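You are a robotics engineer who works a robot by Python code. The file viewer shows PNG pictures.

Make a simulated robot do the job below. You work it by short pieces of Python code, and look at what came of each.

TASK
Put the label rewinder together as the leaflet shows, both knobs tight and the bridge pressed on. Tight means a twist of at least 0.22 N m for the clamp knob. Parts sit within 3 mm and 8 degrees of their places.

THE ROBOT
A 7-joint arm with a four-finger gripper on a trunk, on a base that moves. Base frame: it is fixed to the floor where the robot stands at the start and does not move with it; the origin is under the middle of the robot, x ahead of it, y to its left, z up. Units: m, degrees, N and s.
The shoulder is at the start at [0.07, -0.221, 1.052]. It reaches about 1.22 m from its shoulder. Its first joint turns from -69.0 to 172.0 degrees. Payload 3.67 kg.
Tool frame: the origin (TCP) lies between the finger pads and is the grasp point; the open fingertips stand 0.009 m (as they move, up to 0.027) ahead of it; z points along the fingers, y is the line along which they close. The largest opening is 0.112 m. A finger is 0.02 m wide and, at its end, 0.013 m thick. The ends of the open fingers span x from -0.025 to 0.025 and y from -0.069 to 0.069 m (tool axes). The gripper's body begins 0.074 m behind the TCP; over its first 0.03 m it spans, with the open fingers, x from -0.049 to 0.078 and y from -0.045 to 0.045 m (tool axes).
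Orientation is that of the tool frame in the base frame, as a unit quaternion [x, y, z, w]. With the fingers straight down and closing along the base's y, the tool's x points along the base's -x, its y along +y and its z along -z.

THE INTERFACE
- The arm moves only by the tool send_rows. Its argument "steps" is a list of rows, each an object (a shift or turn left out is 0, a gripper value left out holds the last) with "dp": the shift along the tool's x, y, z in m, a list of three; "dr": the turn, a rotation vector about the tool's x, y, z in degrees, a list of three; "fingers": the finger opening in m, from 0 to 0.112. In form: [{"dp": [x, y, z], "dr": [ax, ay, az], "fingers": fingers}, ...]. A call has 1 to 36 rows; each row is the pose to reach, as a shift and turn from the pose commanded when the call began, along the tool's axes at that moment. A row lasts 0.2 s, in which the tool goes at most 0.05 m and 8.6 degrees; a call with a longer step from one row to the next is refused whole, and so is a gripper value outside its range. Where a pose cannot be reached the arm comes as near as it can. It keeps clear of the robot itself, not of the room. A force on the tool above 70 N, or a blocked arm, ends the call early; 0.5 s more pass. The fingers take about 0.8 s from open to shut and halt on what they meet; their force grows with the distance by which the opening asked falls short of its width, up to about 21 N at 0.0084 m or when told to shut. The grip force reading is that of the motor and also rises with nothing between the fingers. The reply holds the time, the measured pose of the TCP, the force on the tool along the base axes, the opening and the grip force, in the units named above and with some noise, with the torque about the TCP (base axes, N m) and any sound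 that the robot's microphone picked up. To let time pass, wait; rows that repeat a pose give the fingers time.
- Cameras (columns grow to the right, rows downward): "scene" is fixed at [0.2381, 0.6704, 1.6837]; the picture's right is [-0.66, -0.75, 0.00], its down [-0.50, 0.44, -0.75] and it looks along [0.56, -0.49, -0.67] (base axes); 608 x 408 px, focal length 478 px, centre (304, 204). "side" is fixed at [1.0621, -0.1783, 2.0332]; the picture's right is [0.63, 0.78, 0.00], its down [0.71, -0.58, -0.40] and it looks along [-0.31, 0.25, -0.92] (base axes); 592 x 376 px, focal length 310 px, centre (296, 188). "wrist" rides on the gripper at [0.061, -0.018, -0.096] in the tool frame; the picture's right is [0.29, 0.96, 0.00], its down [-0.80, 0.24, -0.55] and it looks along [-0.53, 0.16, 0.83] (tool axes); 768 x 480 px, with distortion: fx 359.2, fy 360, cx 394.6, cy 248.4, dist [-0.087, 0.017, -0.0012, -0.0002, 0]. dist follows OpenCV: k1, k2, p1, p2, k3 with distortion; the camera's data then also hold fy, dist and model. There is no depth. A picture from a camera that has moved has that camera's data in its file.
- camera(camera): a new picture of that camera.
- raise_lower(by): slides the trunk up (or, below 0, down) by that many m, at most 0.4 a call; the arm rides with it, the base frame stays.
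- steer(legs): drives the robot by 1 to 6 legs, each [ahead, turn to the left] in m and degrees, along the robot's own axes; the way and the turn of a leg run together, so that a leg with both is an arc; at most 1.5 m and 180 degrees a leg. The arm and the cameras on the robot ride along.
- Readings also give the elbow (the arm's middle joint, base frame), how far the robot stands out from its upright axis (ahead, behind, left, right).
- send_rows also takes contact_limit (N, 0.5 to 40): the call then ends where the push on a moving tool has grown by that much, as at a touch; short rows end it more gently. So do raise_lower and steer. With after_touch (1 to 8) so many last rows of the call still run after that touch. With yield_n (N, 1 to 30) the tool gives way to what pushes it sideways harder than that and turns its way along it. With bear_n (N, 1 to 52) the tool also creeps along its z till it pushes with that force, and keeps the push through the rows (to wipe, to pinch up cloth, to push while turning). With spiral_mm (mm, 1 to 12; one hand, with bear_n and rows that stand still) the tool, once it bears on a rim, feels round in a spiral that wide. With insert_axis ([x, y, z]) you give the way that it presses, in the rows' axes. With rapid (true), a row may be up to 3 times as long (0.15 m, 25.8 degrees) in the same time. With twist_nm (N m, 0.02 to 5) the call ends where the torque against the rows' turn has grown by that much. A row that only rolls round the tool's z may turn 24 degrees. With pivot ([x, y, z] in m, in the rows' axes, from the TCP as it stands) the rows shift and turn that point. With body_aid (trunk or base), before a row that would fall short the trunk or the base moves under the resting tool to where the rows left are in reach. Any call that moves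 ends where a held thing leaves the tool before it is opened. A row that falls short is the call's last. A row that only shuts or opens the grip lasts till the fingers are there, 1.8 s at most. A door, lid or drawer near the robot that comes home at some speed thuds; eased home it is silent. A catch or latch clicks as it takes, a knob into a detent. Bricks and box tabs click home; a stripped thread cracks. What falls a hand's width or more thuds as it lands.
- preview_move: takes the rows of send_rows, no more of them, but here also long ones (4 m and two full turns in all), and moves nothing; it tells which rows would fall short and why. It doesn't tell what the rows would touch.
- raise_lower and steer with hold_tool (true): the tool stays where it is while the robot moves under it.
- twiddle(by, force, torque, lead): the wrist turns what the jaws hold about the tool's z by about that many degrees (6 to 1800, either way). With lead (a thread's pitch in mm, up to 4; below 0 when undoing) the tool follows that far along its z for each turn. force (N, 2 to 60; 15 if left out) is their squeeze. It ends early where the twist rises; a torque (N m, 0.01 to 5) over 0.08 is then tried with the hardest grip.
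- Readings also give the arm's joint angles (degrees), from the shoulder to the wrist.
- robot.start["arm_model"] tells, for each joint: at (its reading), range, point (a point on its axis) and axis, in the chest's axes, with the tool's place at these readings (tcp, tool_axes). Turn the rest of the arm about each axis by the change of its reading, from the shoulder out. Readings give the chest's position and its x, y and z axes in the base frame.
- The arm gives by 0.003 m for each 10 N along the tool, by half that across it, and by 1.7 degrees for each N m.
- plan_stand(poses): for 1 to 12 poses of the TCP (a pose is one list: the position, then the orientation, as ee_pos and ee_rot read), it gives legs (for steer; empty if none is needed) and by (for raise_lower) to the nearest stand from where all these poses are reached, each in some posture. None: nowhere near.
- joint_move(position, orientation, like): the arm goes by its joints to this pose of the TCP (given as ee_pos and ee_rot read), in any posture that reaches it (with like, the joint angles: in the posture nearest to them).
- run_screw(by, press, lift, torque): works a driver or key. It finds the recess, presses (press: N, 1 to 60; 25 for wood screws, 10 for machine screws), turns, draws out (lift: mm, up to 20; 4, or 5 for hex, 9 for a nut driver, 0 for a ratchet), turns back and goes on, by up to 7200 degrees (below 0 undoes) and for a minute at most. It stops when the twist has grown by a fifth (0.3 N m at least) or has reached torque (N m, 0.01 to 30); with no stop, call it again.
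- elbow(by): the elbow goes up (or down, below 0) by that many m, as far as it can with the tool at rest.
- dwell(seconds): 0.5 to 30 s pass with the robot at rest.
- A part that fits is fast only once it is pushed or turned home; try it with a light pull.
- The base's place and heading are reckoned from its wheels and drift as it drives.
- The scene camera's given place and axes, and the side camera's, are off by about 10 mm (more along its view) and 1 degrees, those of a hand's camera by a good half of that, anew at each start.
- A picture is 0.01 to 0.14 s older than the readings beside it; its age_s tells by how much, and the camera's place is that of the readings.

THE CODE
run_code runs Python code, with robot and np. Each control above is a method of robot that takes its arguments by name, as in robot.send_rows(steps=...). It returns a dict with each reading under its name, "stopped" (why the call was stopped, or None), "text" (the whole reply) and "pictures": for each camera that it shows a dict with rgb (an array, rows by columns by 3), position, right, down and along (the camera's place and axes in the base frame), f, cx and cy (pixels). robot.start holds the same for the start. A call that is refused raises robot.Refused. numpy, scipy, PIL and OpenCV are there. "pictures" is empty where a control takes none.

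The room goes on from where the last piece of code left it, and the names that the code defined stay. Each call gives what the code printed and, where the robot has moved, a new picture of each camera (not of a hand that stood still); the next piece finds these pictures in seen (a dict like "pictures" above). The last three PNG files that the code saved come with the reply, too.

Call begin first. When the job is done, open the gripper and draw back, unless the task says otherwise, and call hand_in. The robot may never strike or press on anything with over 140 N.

Request:
begin()

```text
The code runs in /workdir/runs/start0.
time: 0.0
ee_pos: [0.2708, 0.3466, 1.2225]
ee_rot: [0.001, 1.0, -0.001, 0.0]
ft_force: [0.0, 0.6, -0.2]
wrist_torque: [0.03, -0.02, -0.03]
gripper_width: 0.1121
finger_force: 0.0
joint angles: [126.0, -11.7, 112.7, 96.8, 126.9, 97.6, -61.8]
elbow: [0.4666, -0.0843, 1.3576]
trunk travel left (down, up): [-0.5, 0.34]
robot x, y, heading: [-0.0012, -0.0037, 0.3]
stands out: [0.566, 0.28, 0.426, 0.301]
chest position: [-0.0, -0.0001, 1.0509]
chest axes: [[1.0, 0.0, -0.0001], [0.0, 1.0, 0.0], [0.0001, 0.0, 1.0]]
at 0 s; pictures: scene, wrist, side
```

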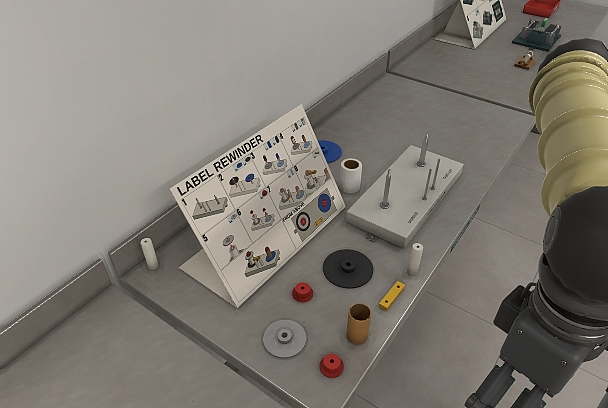

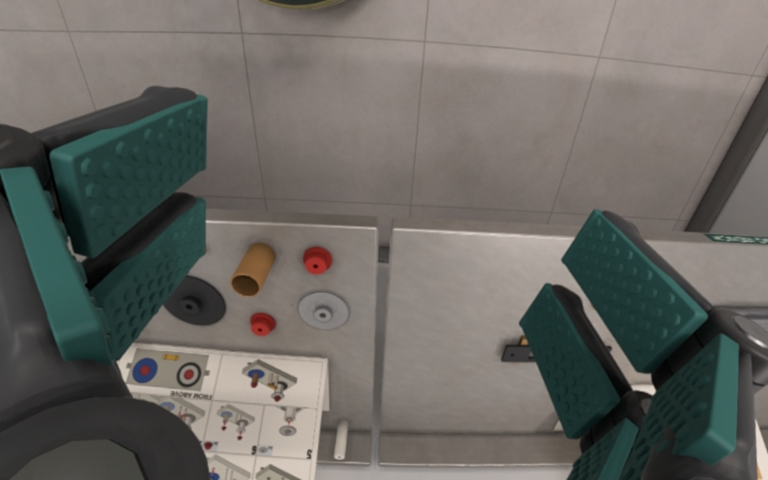

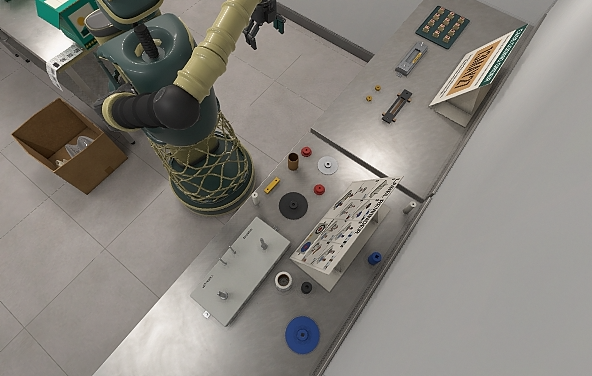

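```python
import numpy as np, cv2, json
from PIL import Image
s=robot.start
for k,v in s.items():
    if k not in('pictures',): print(k, v)
for k,p in s['pictures'].items():
    print(k,{a:b for a,b in p.items() if a!='rgb'})
def crop(p,box,sc,name):
    im=Image.fromarray(p['rgb'] if isinstance(p,dict) else p).crop(box)
    im=im.resize((int(im.width*sc),int(im.height*sc)),Image.LANCZOS); im.save(name); 
crop(s['pictures']['scene'],(160,90,360,320),5,'a.png')
crop(s['pictures']['scene'],(240,110,480,400),4,'b.png')
crop(s['pictures']['side'],(170,120,440,376),4,'c.png')
```

```text
stopped None
text time: 0.0
ee_pos: [0.2708, 0.3466, 1.2225]
ee_rot: [0.001, 1.0, -0.001, 0.0]
ft_force: [0.0, 0.6, -0.2]
wrist_torque: [0.03, -0.02, -0.03]
gripper_width: 0.1121
finger_force: 0.0
joint angles: [126.0, -11.7, 112.7, 96.8, 126.9, 97.6, -61.8]
elbow: [0.4666, -0.0843, 1.3576]
trunk travel left (down, up): [-0.5, 0.34]
robot x, y, heading: [-0.0012, -0.0037, 0.3]
stands out: [0.566, 0.28, 0.426, 0.301]
chest position: [-0.0, -0.0001, 1.0509]
chest axes: [[1.0, 0.0, -0.0001], [0.0, 1.0, 0.0], [0.0001, 0.0, 1.0]]
time 0.0
ee_pos [0.2708, 0.3466, 1.2225]
ee_rot [0.001, 1.0, -0.001, 0.0]
ft_force [0.0, 0.6, -0.2]
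wrist_torque [0.03, -0.02, -0.03]
gripper_width 0.1121
finger_force 0.0
joint angles [126.0, -11.7, 112.7, 96.8, 126.9, 97.6, -61.8]
elbow [0.4666, -0.0843, 1.3576]
trunk travel left (down, up) [-0.5, 0.34]
robot x, y, heading [-0.0012, -0.0037, 0.3]
stands out [0.566, 0.28, 0.426, 0.301]
chest position [-0.0, -0.0001, 1.0509]
chest axes [[1.0, 0.0, -0.0001], [0.0, 1.0, 0.0], [0.0001, 0.0, 1.0]]
arm_model {'at': [125.98, -11.68, 112.66, 96.77, 126.87, 97.61, -61.75], 'range': [[-66.0, 170.0], [-23.0, 147.0], [-147.0, 147.0], [2.0, 144.0], [-164.0, 164.0], [-115.0, 115.0], [-172.0, 172.0]], 'point': [[0.0699, -0.1362, 0.0001], [0.0699, -0.2215, 0.0001], [0.1935, -0.1899, 0.0899], [0.4681, -0.0832, 0.3067], [0.4233, 0.0622, 0.3489], [0.2704, 0.3474, 0.3922], [0.2704, 0.3474, 0.3372]], 'axis': [[0.0, -1.0, 0.0], [0.5876, 0.0, -0.8091], [0.7924, 0.2024, 0.5754], [-0.4791, -0.3773, 0.7925], [-0.4684, 0.8735, 0.1327], [-0.8813, -0.4725, -0.0007], [0.0005, 0.0006, -1.0]], 'slides': [False, False, False, False, False, False, False], 'tcp': [0.2705, 0.3475, 0.1707], 'tool_axes': [[-1.0, 0.0009, -0.0005], [0.0009, 1.0, 0.0006], [0.0005, 0.0006, -1.0]]}
scene {'position': array([0.2381, 0.6704, 1.6837]), 'right': array([-0.6603, -0.751 ,  0.    ]), 'down': array([-0.4996,  0.4393, -0.7466]), 'along': array([ 0.5607, -0.493 , -0.6652]), 'f': 478.2, 'cx': 304.0, 'cy': 204.0, 'age_s': 0.039}
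wrist {'position': array([0.2084, 0.3295, 1.3184]), 'right': array([-2.872e-01,  9.579e-01,  7.000e-04]), 'down': array([0.7967, 0.2385, 0.5553]), 'along': array([ 0.5317,  0.1601, -0.8317]), 'f': 359.2, 'cx': 394.6, 'cy': 248.4, 'fy': 360.0, 'dist': array([-0.087 ,  0.017 , -0.0012, -0.0002,  0.    ]), 'model': 'radial', 'age_s': 0.017}
side {'position': array([ 1.0621, -0.1783,  2.0332]), 'right': array([0.6312, 0.7756, 0.    ]), 'down': array([ 0.7123, -0.5797, -0.3957]), 'along': array([-0.3069,  0.2498, -0.9184]), 'f': 309.7, 'cx': 296.0, 'cy': 188.0, 'age_s': 0.015}
at 0 s; pictures: a.png, b.png, c.png
```

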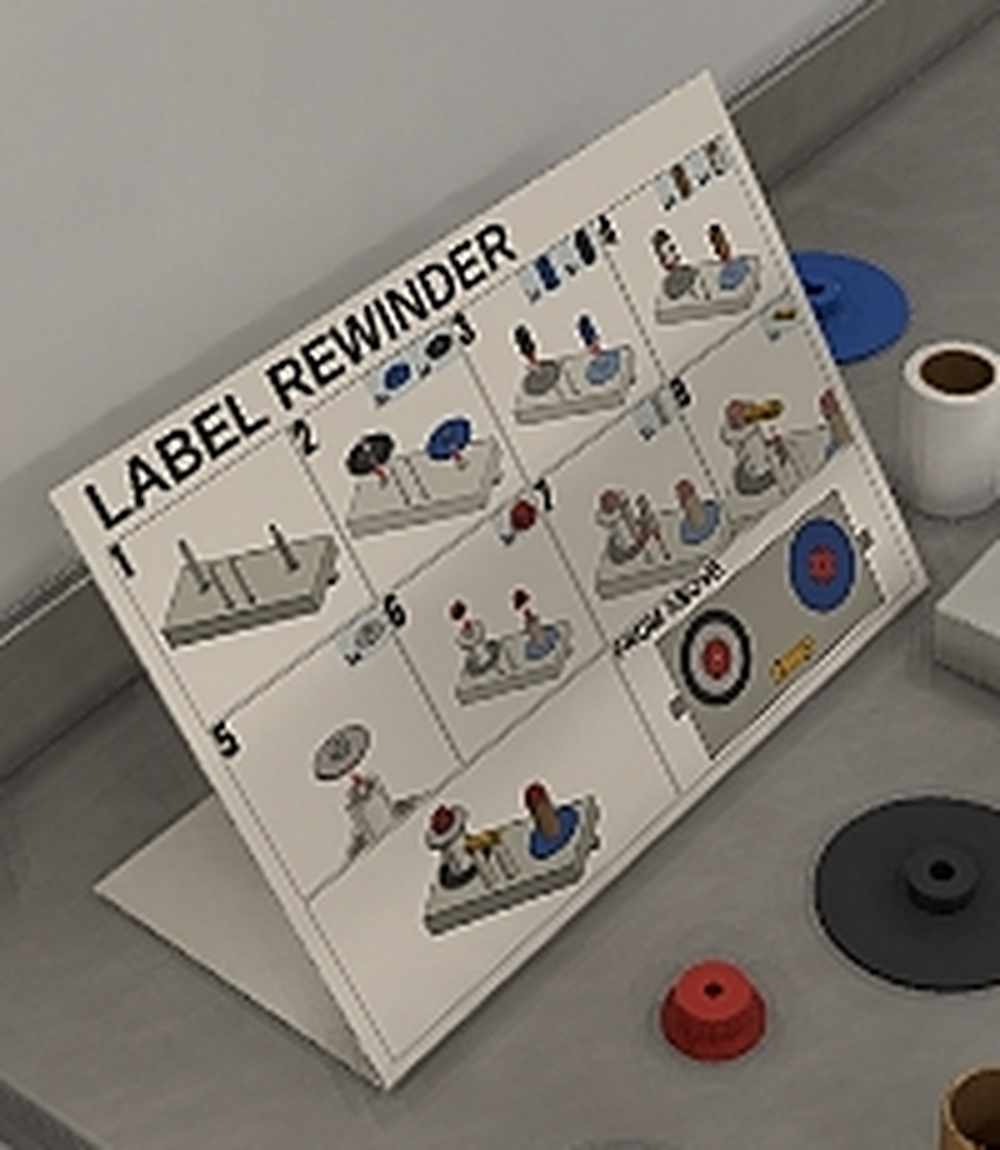

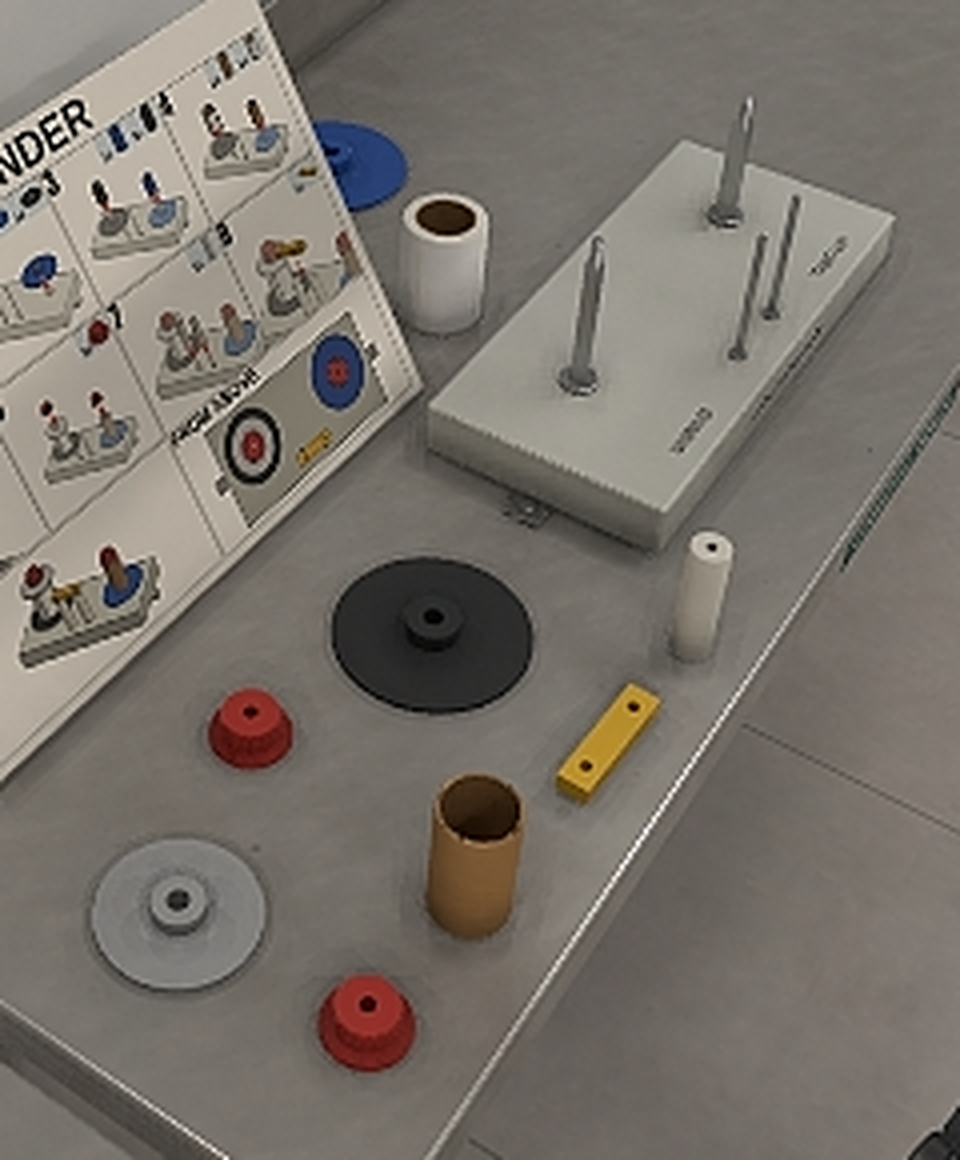

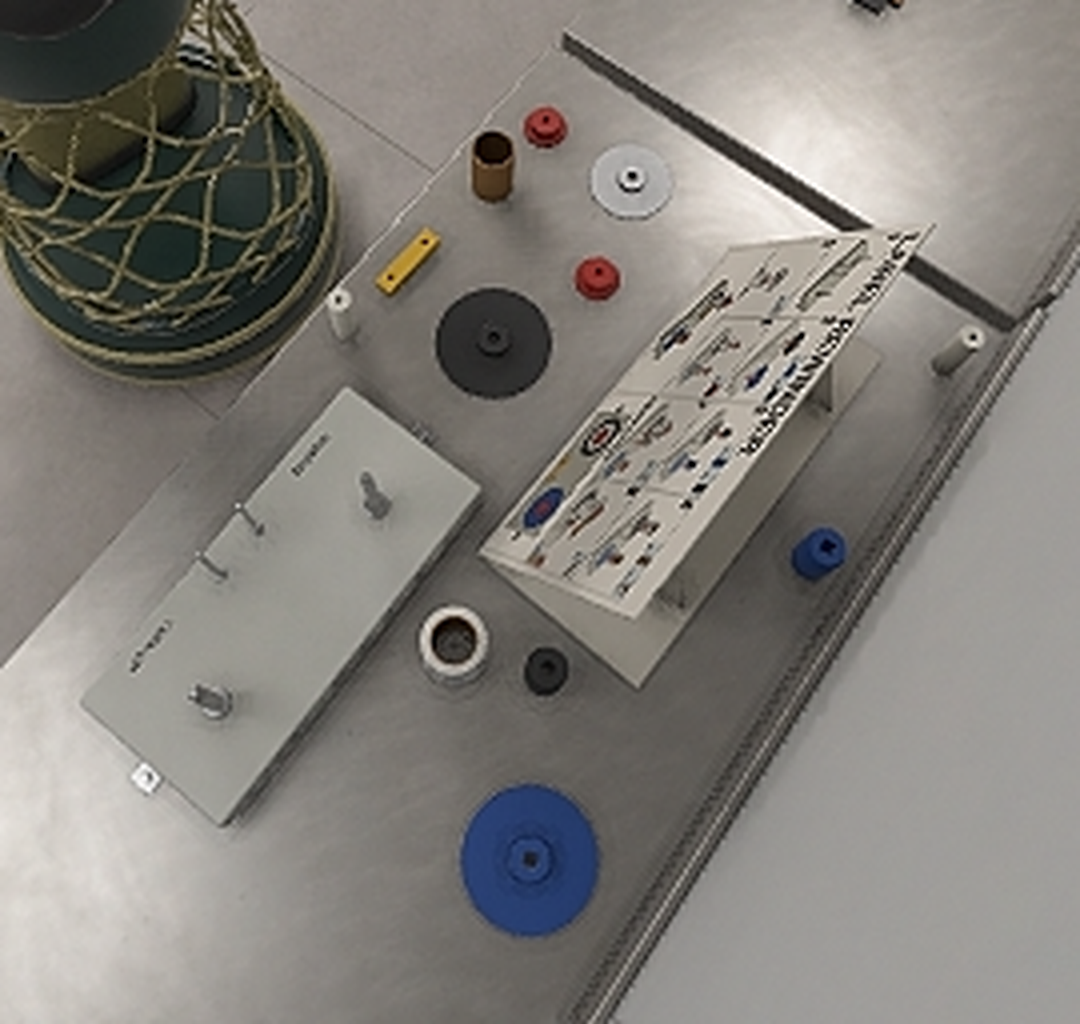

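```python
from scipy.spatial.transform import Rotation as Rot
def ray(p,u,v):
    if 'dist' in p:
        K=np.array([[p['f'],0,p['cx']],[0,p.get('fy',p['f']),p['cy']],[0,0,1]])
        xy=cv2.undistortPointsIter(np.array([[[u,v]]],float),K,np.array(p['dist'],float),None,None,(3,50,1e-9))[0,0]
        x,y=xy
    else:
        x,y=(u-p['cx'])/p['f'],(v-p['cy'])/p['f']
    d=np.array(p['along'])+x*np.array(p['right'])+y*np.array(p['down'])
    return np.array(p['position'],float),d/np.linalg.norm(d)
def proj(p,X):
    X=np.atleast_2d(X)-np.array(p['position'])
    z=X@p['along'];x=X@p['right']/z;y=X@p['down']/z
    if 'dist' in p:
        k1,k2,p1,p2,k3=p['dist'];r2=x*x+y*y;g=1+k1*r2+k2*r2*r2+k3*r2**3
        x,y=x*g+2*p1*x*y+p2*(r2+2*x*x),y*g+p1*(r2+2*y*y)+2*p2*x*y
    return np.stack([p['f']*x+p['cx'],p.get('fy',p['f'])*y+p['cy']],-1)
def tri(obs):
    A=np.zeros((3,3));b=np.zeros(3);rs=[ray(*o) for o in obs]
    for o,d in rs:
        M=np.eye(3)-np.outer(d,d);A+=M;b+=M@o
    X=np.linalg.solve(A,b)
    return X,[float(np.linalg.norm(np.cross(X-o,d))) for o,d in rs]
def onz(p,u,v,z):
    o,d=ray(p,u,v);return o+d*(z-o[2])/d[2]
np.set_printoptions(precision=4,suppress=True,linewidth=150)
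S0=s['pictures'];sc=S0['scene'];sd=S0['side']
B=lambda x,y:(sc,240+x/4,110+y/4)
C=lambda x,y:(sd,170+x/4,120+y/4)
pts={'knobA':(B(367,1003),C(546,117)),'knobB':(B(250,712),C(598,272)),'greyfl':(B(178,900),C(632,177)),'blackfl':(B(433,617),C(493,338)),'core':(B(479,807),C(493,150)),'roller1':(B(711,547),C(339,299)),'brA':(B(586,765),C(424,243)),'brB':(B(633,706),C(391,279)),'roll':(B(446,217),C(453,640)),'sp1top':(B(598,240),C(368,478)),'sp1bot':(B(579,380),C(376,508)),'sp2top':(B(750,100),C(194,693)),'sp2bot':(B(725,215),C(216,703)),'p1top':(B(762,236),C(240,506)),'p2top':(B(796,197),C(201,555)),'base_c1':(B(662,515),C(347,388)),'base_c2':(B(892,216),C(82,703)),'base_c3':(B(685,141),C(222,823)),'base_c4':(B(430,406),C(481,489)),
'roller2':((sc,146,241),C(973,337)),'lf_TL':((sc,170,188.5),C(935,226)),'lf_TR':((sc,301.5,104),C(636,617)),'lf_BR':((sc,345.5,206.5),C(480,552)),'lf_BL':((sc,237.5,307.5),C(728,248)),'bluefl':(B(333,153),C(530,859))}
P0={}
for k,o in pts.items():
    X,e=tri(o);P0[k]=X;print(k,X,np.round(e,4))
```

```text
knobA [0.5594 0.3035 0.8502] [0.0102 0.0102]
knobB [0.7327 0.228  0.8436] [0.0089 0.0089]
greyfl [0.6695 0.332  0.8388] [0.0089 0.0089]
blackfl [0.719  0.098  0.8366] [0.0091 0.0091]
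core [0.5784 0.2131 0.9047] [0.0097 0.0097]
roller1 [ 0.6134 -0.0095  0.9059] [0.0097 0.0097]
brA [0.5898 0.1091 0.8353] [0.01 0.01]
brB [0.6003 0.0572 0.8333] [0.0101 0.0101]
roll [ 0.934  -0.1234  0.8963] [0.0069 0.0069]
sp1top [ 0.7895 -0.1003  0.9725] [0.0068 0.0068]
sp1bot [ 0.7884 -0.1029  0.8574] [0.008 0.008]
sp2top [ 0.8393 -0.3184  0.9541] [0.0071 0.0071]
sp2bot [ 0.8394 -0.3198  0.8552] [0.0089 0.0089]
p1top [ 0.7365 -0.1998  0.9565] [0.0087 0.0087]
p2top [ 0.7493 -0.2506  0.9548] [0.0078 0.0078]
base_c1 [ 0.6747 -0.0523  0.8548] [0.0096 0.0096]
base_c2 [ 0.7623 -0.4144  0.8514] [0.0085 0.0085]
base_c3 [ 0.9224 -0.3734  0.8515] [0.0062 0.0062]
base_c4 [ 0.8362 -0.0136  0.8552] [0.0074 0.0074]
roller2 [1.0282 0.4411 0.9075] [0.0048 0.0048]
lf_TL [0.9447 0.3919 1.0863] [0.0034 0.0034]
lf_TR [ 1.026 -0.018  1.082] [0.0029 0.0029]
lf_BR [ 0.8772 -0.0491  0.8236] [0.0068 0.0068]
lf_BL [0.7945 0.3603 0.8278] [0.0093 0.0093]
bluefl [ 1.1132 -0.1845  0.8264] [0.0045 0.0045]
at 0 s; pictures: none, as the robot has not moved
```

```python
for k,(x,y,z) in {'bluehub_top':(828,545,0.88),'bluehub_bot':(812,562,0.82),'blackhub_top':(548,667,0.88),'edge1':(565,38,0.82),'edge2':(0,670,0.82),'tabcorner':(1010,325,0.82),'back1':(560,1010,0.82),'lfbase1':(640,688,0.82),'lfbase2':(881,355,0.82),'lip1':(1045,310,0.9),'lip2':(612,1020,0.9)}.items():
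    print(k,onz(*C(x,y),z))
for k,(u,v,z) in {'back_a':(122,281,0.82),'back_b':(385,72,0.82),'front_a':(344,406,0.82),'front_b':(535,120,0.82),'lfbase2':(178.5,267.5,0.82)}.items():
    print(k,onz(sc,u,v,z))
last=dict(s)
def upd(r):
    global last
    last=r; return r
def pose(r=None):
    r=r or last
    return np.array(r['ee_pos']),Rot.from_quat(r['ee_rot'])
def Rdown(yaw=0,tilt=0):
    # yaw about world z; tilt: fingers lean toward (yawed) +x
    return Rot.from_euler('z',yaw,degrees=True)*Rot.from_euler('y',-tilt,degrees=True)*Rot.from_quat([0,1,0,0])
print(Rdown(0,20).as_matrix())
def PL(p,R): return [float(x) for x in p]+[float(x) for x in R.as_quat()]
ps=[PL([0.56,0.30,0.84],Rdown(0)),PL([1.03,0.44,0.88],Rdown(0)),PL([1.11,-0.185,0.83],Rdown(0)),PL([0.84,-0.32,1.1],Rdown(0)),PL([0.61,-0.01,0.88],Rdown(0)),PL([1.09,0.2,1.15],Rdown(0))]
r=robot.plan_stand(poses=ps);print(r['text'])
```

```text
bluehub_top [1.0795 0.1943 0.88  ]
bluehub_bot [1.0822 0.19   0.82  ]
blackhub_top [ 0.9988 -0.0762  0.88  ]
edge1 [0.472  0.3933 0.82  ]
edge2 [ 0.6735 -0.4707  0.82  ]
tabcorner [1.038  0.5245 0.82  ]
back1 [ 1.2155 -0.2419  0.82  ]
lfbase1 [ 1.0639 -0.0164  0.82  ]
lfbase2 [0.976  0.3956 0.82  ]
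lip1 [1.0507 0.5167 0.9   ]
lip2 [ 1.2366 -0.2102  0.9   ]
back_a [1.0426 0.5204 0.82  ]
back_b [ 1.3419 -0.7245  0.82  ]
front_a [0.4974 0.3443 0.82  ]
front_b [ 0.771  -0.8384  0.82  ]
lfbase2 [0.9925 0.4019 0.82  ]
[[-0.9397  0.      0.342 ]
 [ 0.      1.      0.    ]
 [-0.342   0.     -0.9397]]
legs: [[0.0, 45.0], [0.2121, 0.0], [0.0, -15.0]]
by: 0.3
at 0 s; pictures: scene, wrist, side
```

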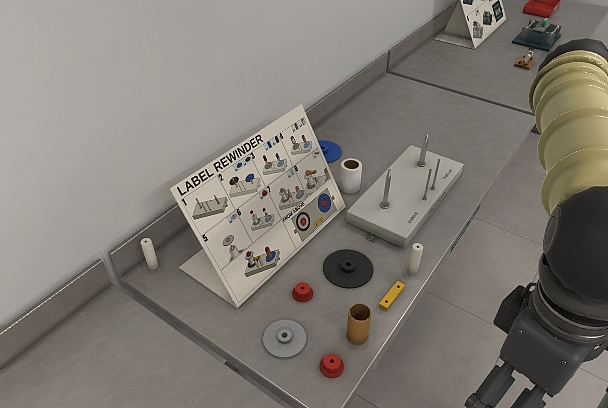

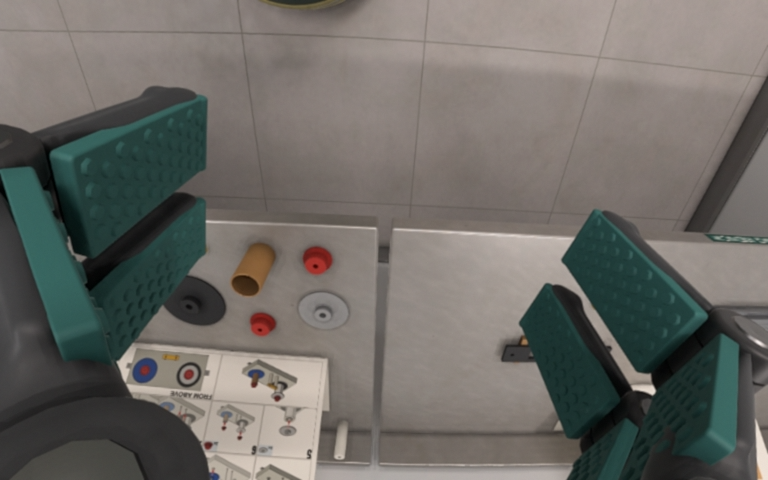

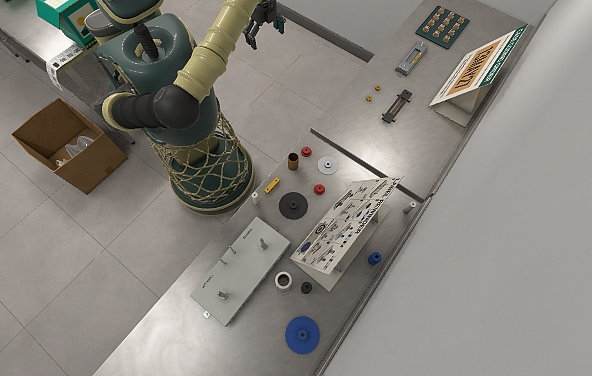

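```python
p,R=pose(s);w=S0['wrist']
Rc_w=np.stack([w['right'],w['down'],w['along']],1)
Rtc=Rot.from_matrix(R.as_matrix().T@Rc_w); ptc=R.inv().apply(w['position']-p)
print(Rtc.as_matrix(),ptc)
TH=np.radians(13.0);e1=np.array([np.cos(TH),np.sin(TH),0]);e2=np.array([-np.sin(TH),np.cos(TH),0]);ez=np.array([0,0,1.])
def campose(cpos,along,right):
    a=np.array(along,float);a/=np.linalg.norm(a);r=np.array(right,float);r-=a*(r@a);r/=np.linalg.norm(r);d=np.cross(a,r)
    Rw=Rot.from_matrix(np.stack([r,d,a],1))*Rtc.inv()
    return np.array(cpos)-Rw.apply(ptc),Rw
cmd=[p.copy(),R]   # pose as last commanded (estimate)
def mkrows(wps,step=0.04,dstep=7.0,start=None,fingers=None):
    p0,R0=start or pose()
    rows=[];pa,Ra=p0,R0
    for (pb,Rb) in wps:
        pb=np.array(pb,float);rv=(Ra.inv()*Rb).as_rotvec()
        n=int(max(1,np.ceil(np.linalg.norm(pb-pa)/step-1e-6),np.ceil(np.degrees(np.linalg.norm(rv))/dstep-1e-6)))
        for i in range(1,n+1):
            t=i/n;pi=pa+(pb-pa)*t;Ri=Ra*Rot.from_rotvec(rv*t)
            row={'dp':[float(x) for x in R0.inv().apply(pi-p0)],'dr':[float(x) for x in (R0.inv()*Ri).as_rotvec(degrees=True)]}
            if fingers is not None: row['fingers']=fingers
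            rows.append(row)
        pa,Ra=pb,Rb
    return rows
def brief(r):
    print('t',r['time'],'pos',r['ee_pos'],'rot',r['ee_rot'],'F',r['ft_force'],'T',r['wrist_torque'],'w',r['gripper_width'],'ff',r['finger_force'],'q',r['joint angles'],'elb',r['elbow'],'stop',r['stopped'])
lc=(P0['lf_TL']+P0['lf_TR']+P0['lf_BL']+P0['lf_BR'])/4
nrm=np.cross(P0['lf_TL']-P0['lf_TR'],P0['lf_TL']-P0['lf_BL']);nrm/=np.linalg.norm(nrm)
if nrm[0]>0:nrm=-nrm
print(lc,nrm)
pt,Rt=campose(lc+0.36*nrm,-nrm,e2);print(pt,Rt.as_matrix())
rows=mkrows([(pt,Rt)]);print(len(rows))
print(robot.preview_move(steps=rows)['text'])
```

```text
[[ 0.2891 -0.7963 -0.5314]
 [ 0.9573  0.239   0.1628]
 [-0.0026 -0.5558  0.8313]] [ 0.0624 -0.0174 -0.0959]
[0.9106 0.1713 0.9549] [-0.8423 -0.1722  0.5107]
[0.7054 0.1277 1.0802] [[-0.9037  0.0582  0.4242]
 [ 0.0999  0.992   0.0767]
 [-0.4163  0.1117 -0.9023]]
13
every row is in reach
at 0 s; pictures: scene, wrist, side
```

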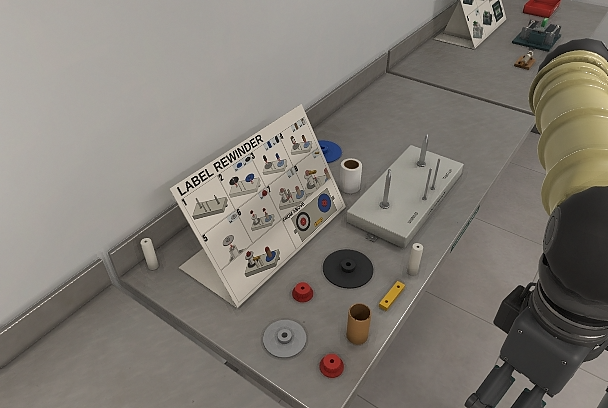

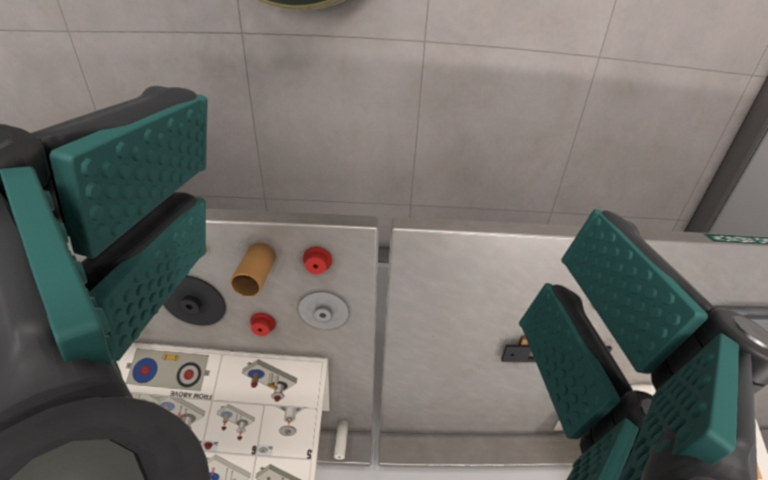

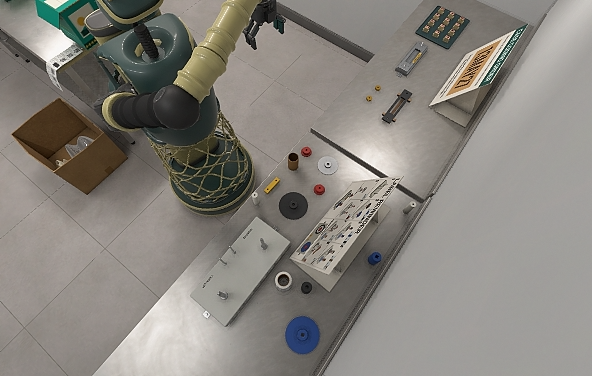

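```python
r=upd(robot.send_rows(steps=rows));brief(r);print(r['pictures'].keys())
LOG=[]
def shot(tag=''):
    r=robot.camera(camera='wrist');p=r['pictures']['wrist'];p=dict(p);p['ee_pos']=r.get('ee_pos');p['ee_rot']=r.get('ee_rot');p['tag']=tag;LOG.append(p);return p
w=shot('leaf0');print({k:v for k,v in w.items() if k!='rgb'})
def flip(w,box,sc,name):
    im=Image.fromarray(w['rgb']).crop(box).rotate(180);im.resize((int(im.width*sc),int(im.height*sc)),Image.LANCZOS).save(name)
flip(w,(150,60,640,420),3,'a.png')
```

```text
t 3.1 pos [0.7051, 0.1305, 1.0802] rot [0.042, 0.975, 0.049, 0.214] F [0.3, 0.7, 1.2] T [-0.04, 0.02, -0.01] w 0.1121 ff 0.0 q [113.6, 19.6, 89.0, 103.9, 88.7, 84.4, -89.7] elb [0.5284, -0.3629, 1.2541] stop None
dict_keys([])
{'position': array([0.6076, 0.1099, 1.1378]), 'right': array([-0.2035,  0.9791, -0.0085]), 'down': array([0.5019, 0.1118, 0.8577]), 'along': array([ 0.8406,  0.1703, -0.5141]), 'f': 359.2, 'cx': 394.6, 'cy': 248.4, 'fy': 360.0, 'dist': array([-0.087 ,  0.017 , -0.0012, -0.0002,  0.    ]), 'model': 'radial', 'age_s': 0.022, 'ee_pos': None, 'ee_rot': None, 'tag': 'leaf0'}
at 3 s; pictures: scene, wrist, side, a.png
```

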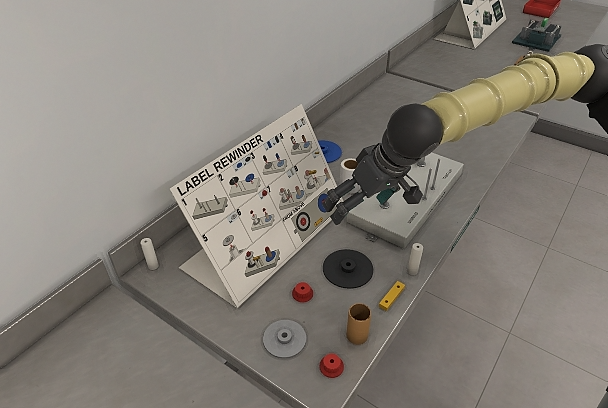

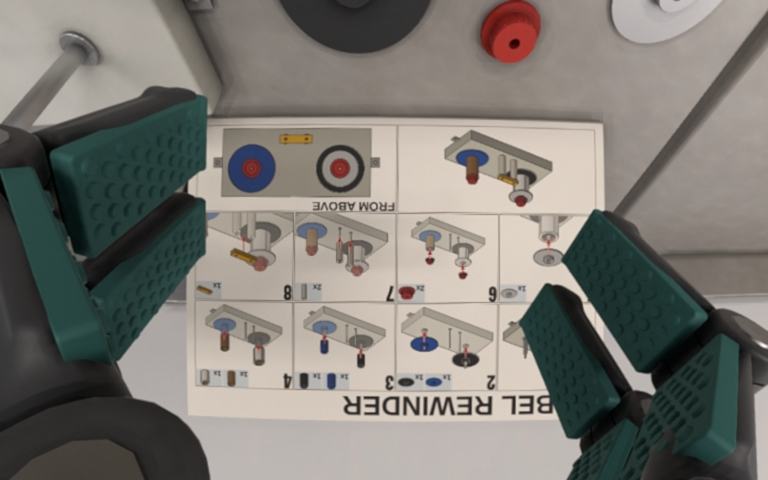

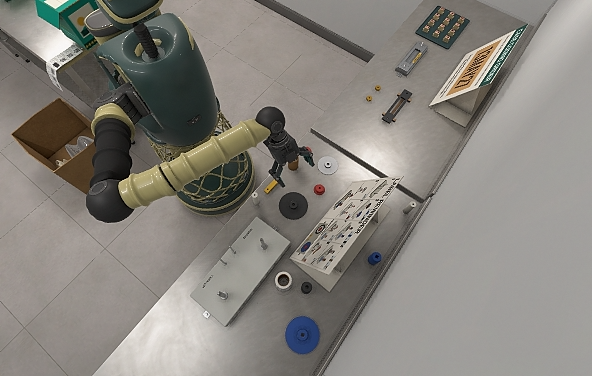

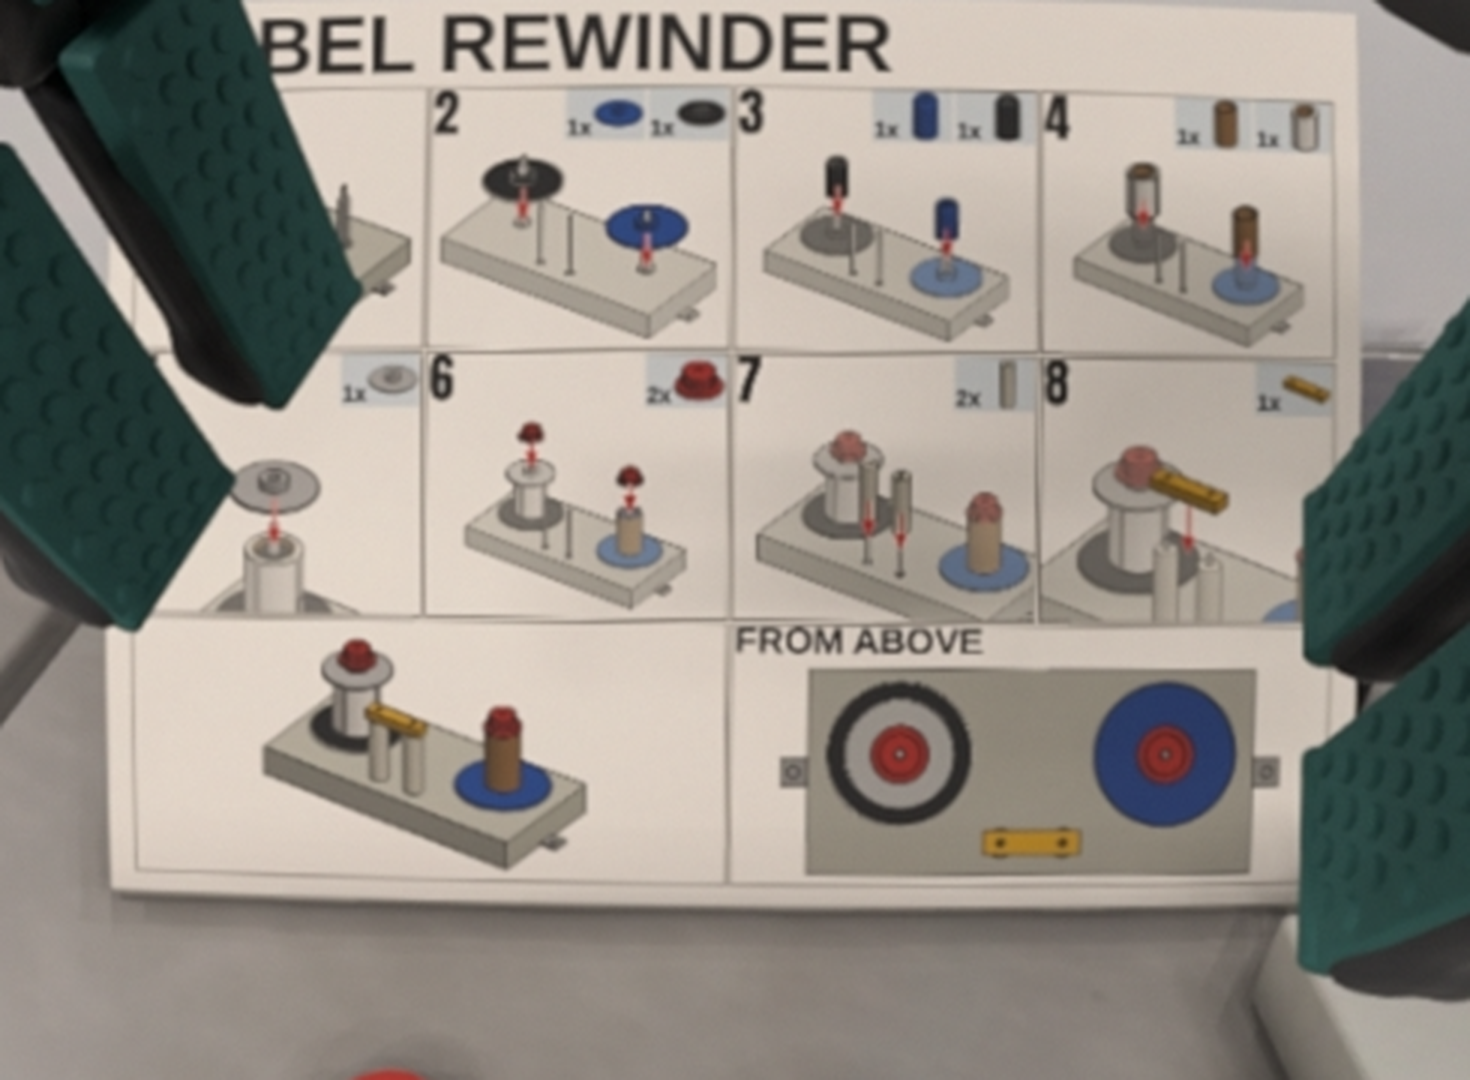

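```python
def move(wps,step=0.04,dstep=7.0,show=True,**kw):
    rows=mkrows(wps,step,dstep)
    r=upd(robot.send_rows(steps=rows,**kw))
    if show: brief(r)
    return r
upv=np.cross(nrm,e2); upv*=np.sign(upv[2])
for i,(a,b,nm) in enumerate([(-0.09,0.05,'a.png'),(0.09,0.04,'b.png')]):
    pt,Rt=campose(lc+a*e2+b*upv+0.21*nrm,-nrm,e2)
    move([(pt,Rt)]);w=shot('leaf');flip(w,(180,20,620,440),3,nm)
```

```text
t 4.6 pos [0.8773, 0.072, 1.0455] rot [0.037, 0.975, 0.05, 0.215] F [1.5, 0.1, 0.3] T [-0.01, 0.0, 0.01] w 0.1121 ff 0.0 q [108.0, 19.9, 86.0, 84.7, 85.8, 78.8, -109.5] elb [0.5468, -0.3652, 1.2044] stop None
t 6.1 pos [0.8331, 0.2443, 1.0378] rot [0.042, 0.974, 0.049, 0.217] F [0.3, -0.1, 0.3] T [0.02, 0.01, 0.01] w 0.1121 ff 0.1 q [108.4, 3.9, 85.8, 77.4, 85.5, 79.8, -100.2] elb [0.5636, -0.2178, 1.2178] stop None
at 6 s; pictures: scene, wrist, side, a.png, b.png
```

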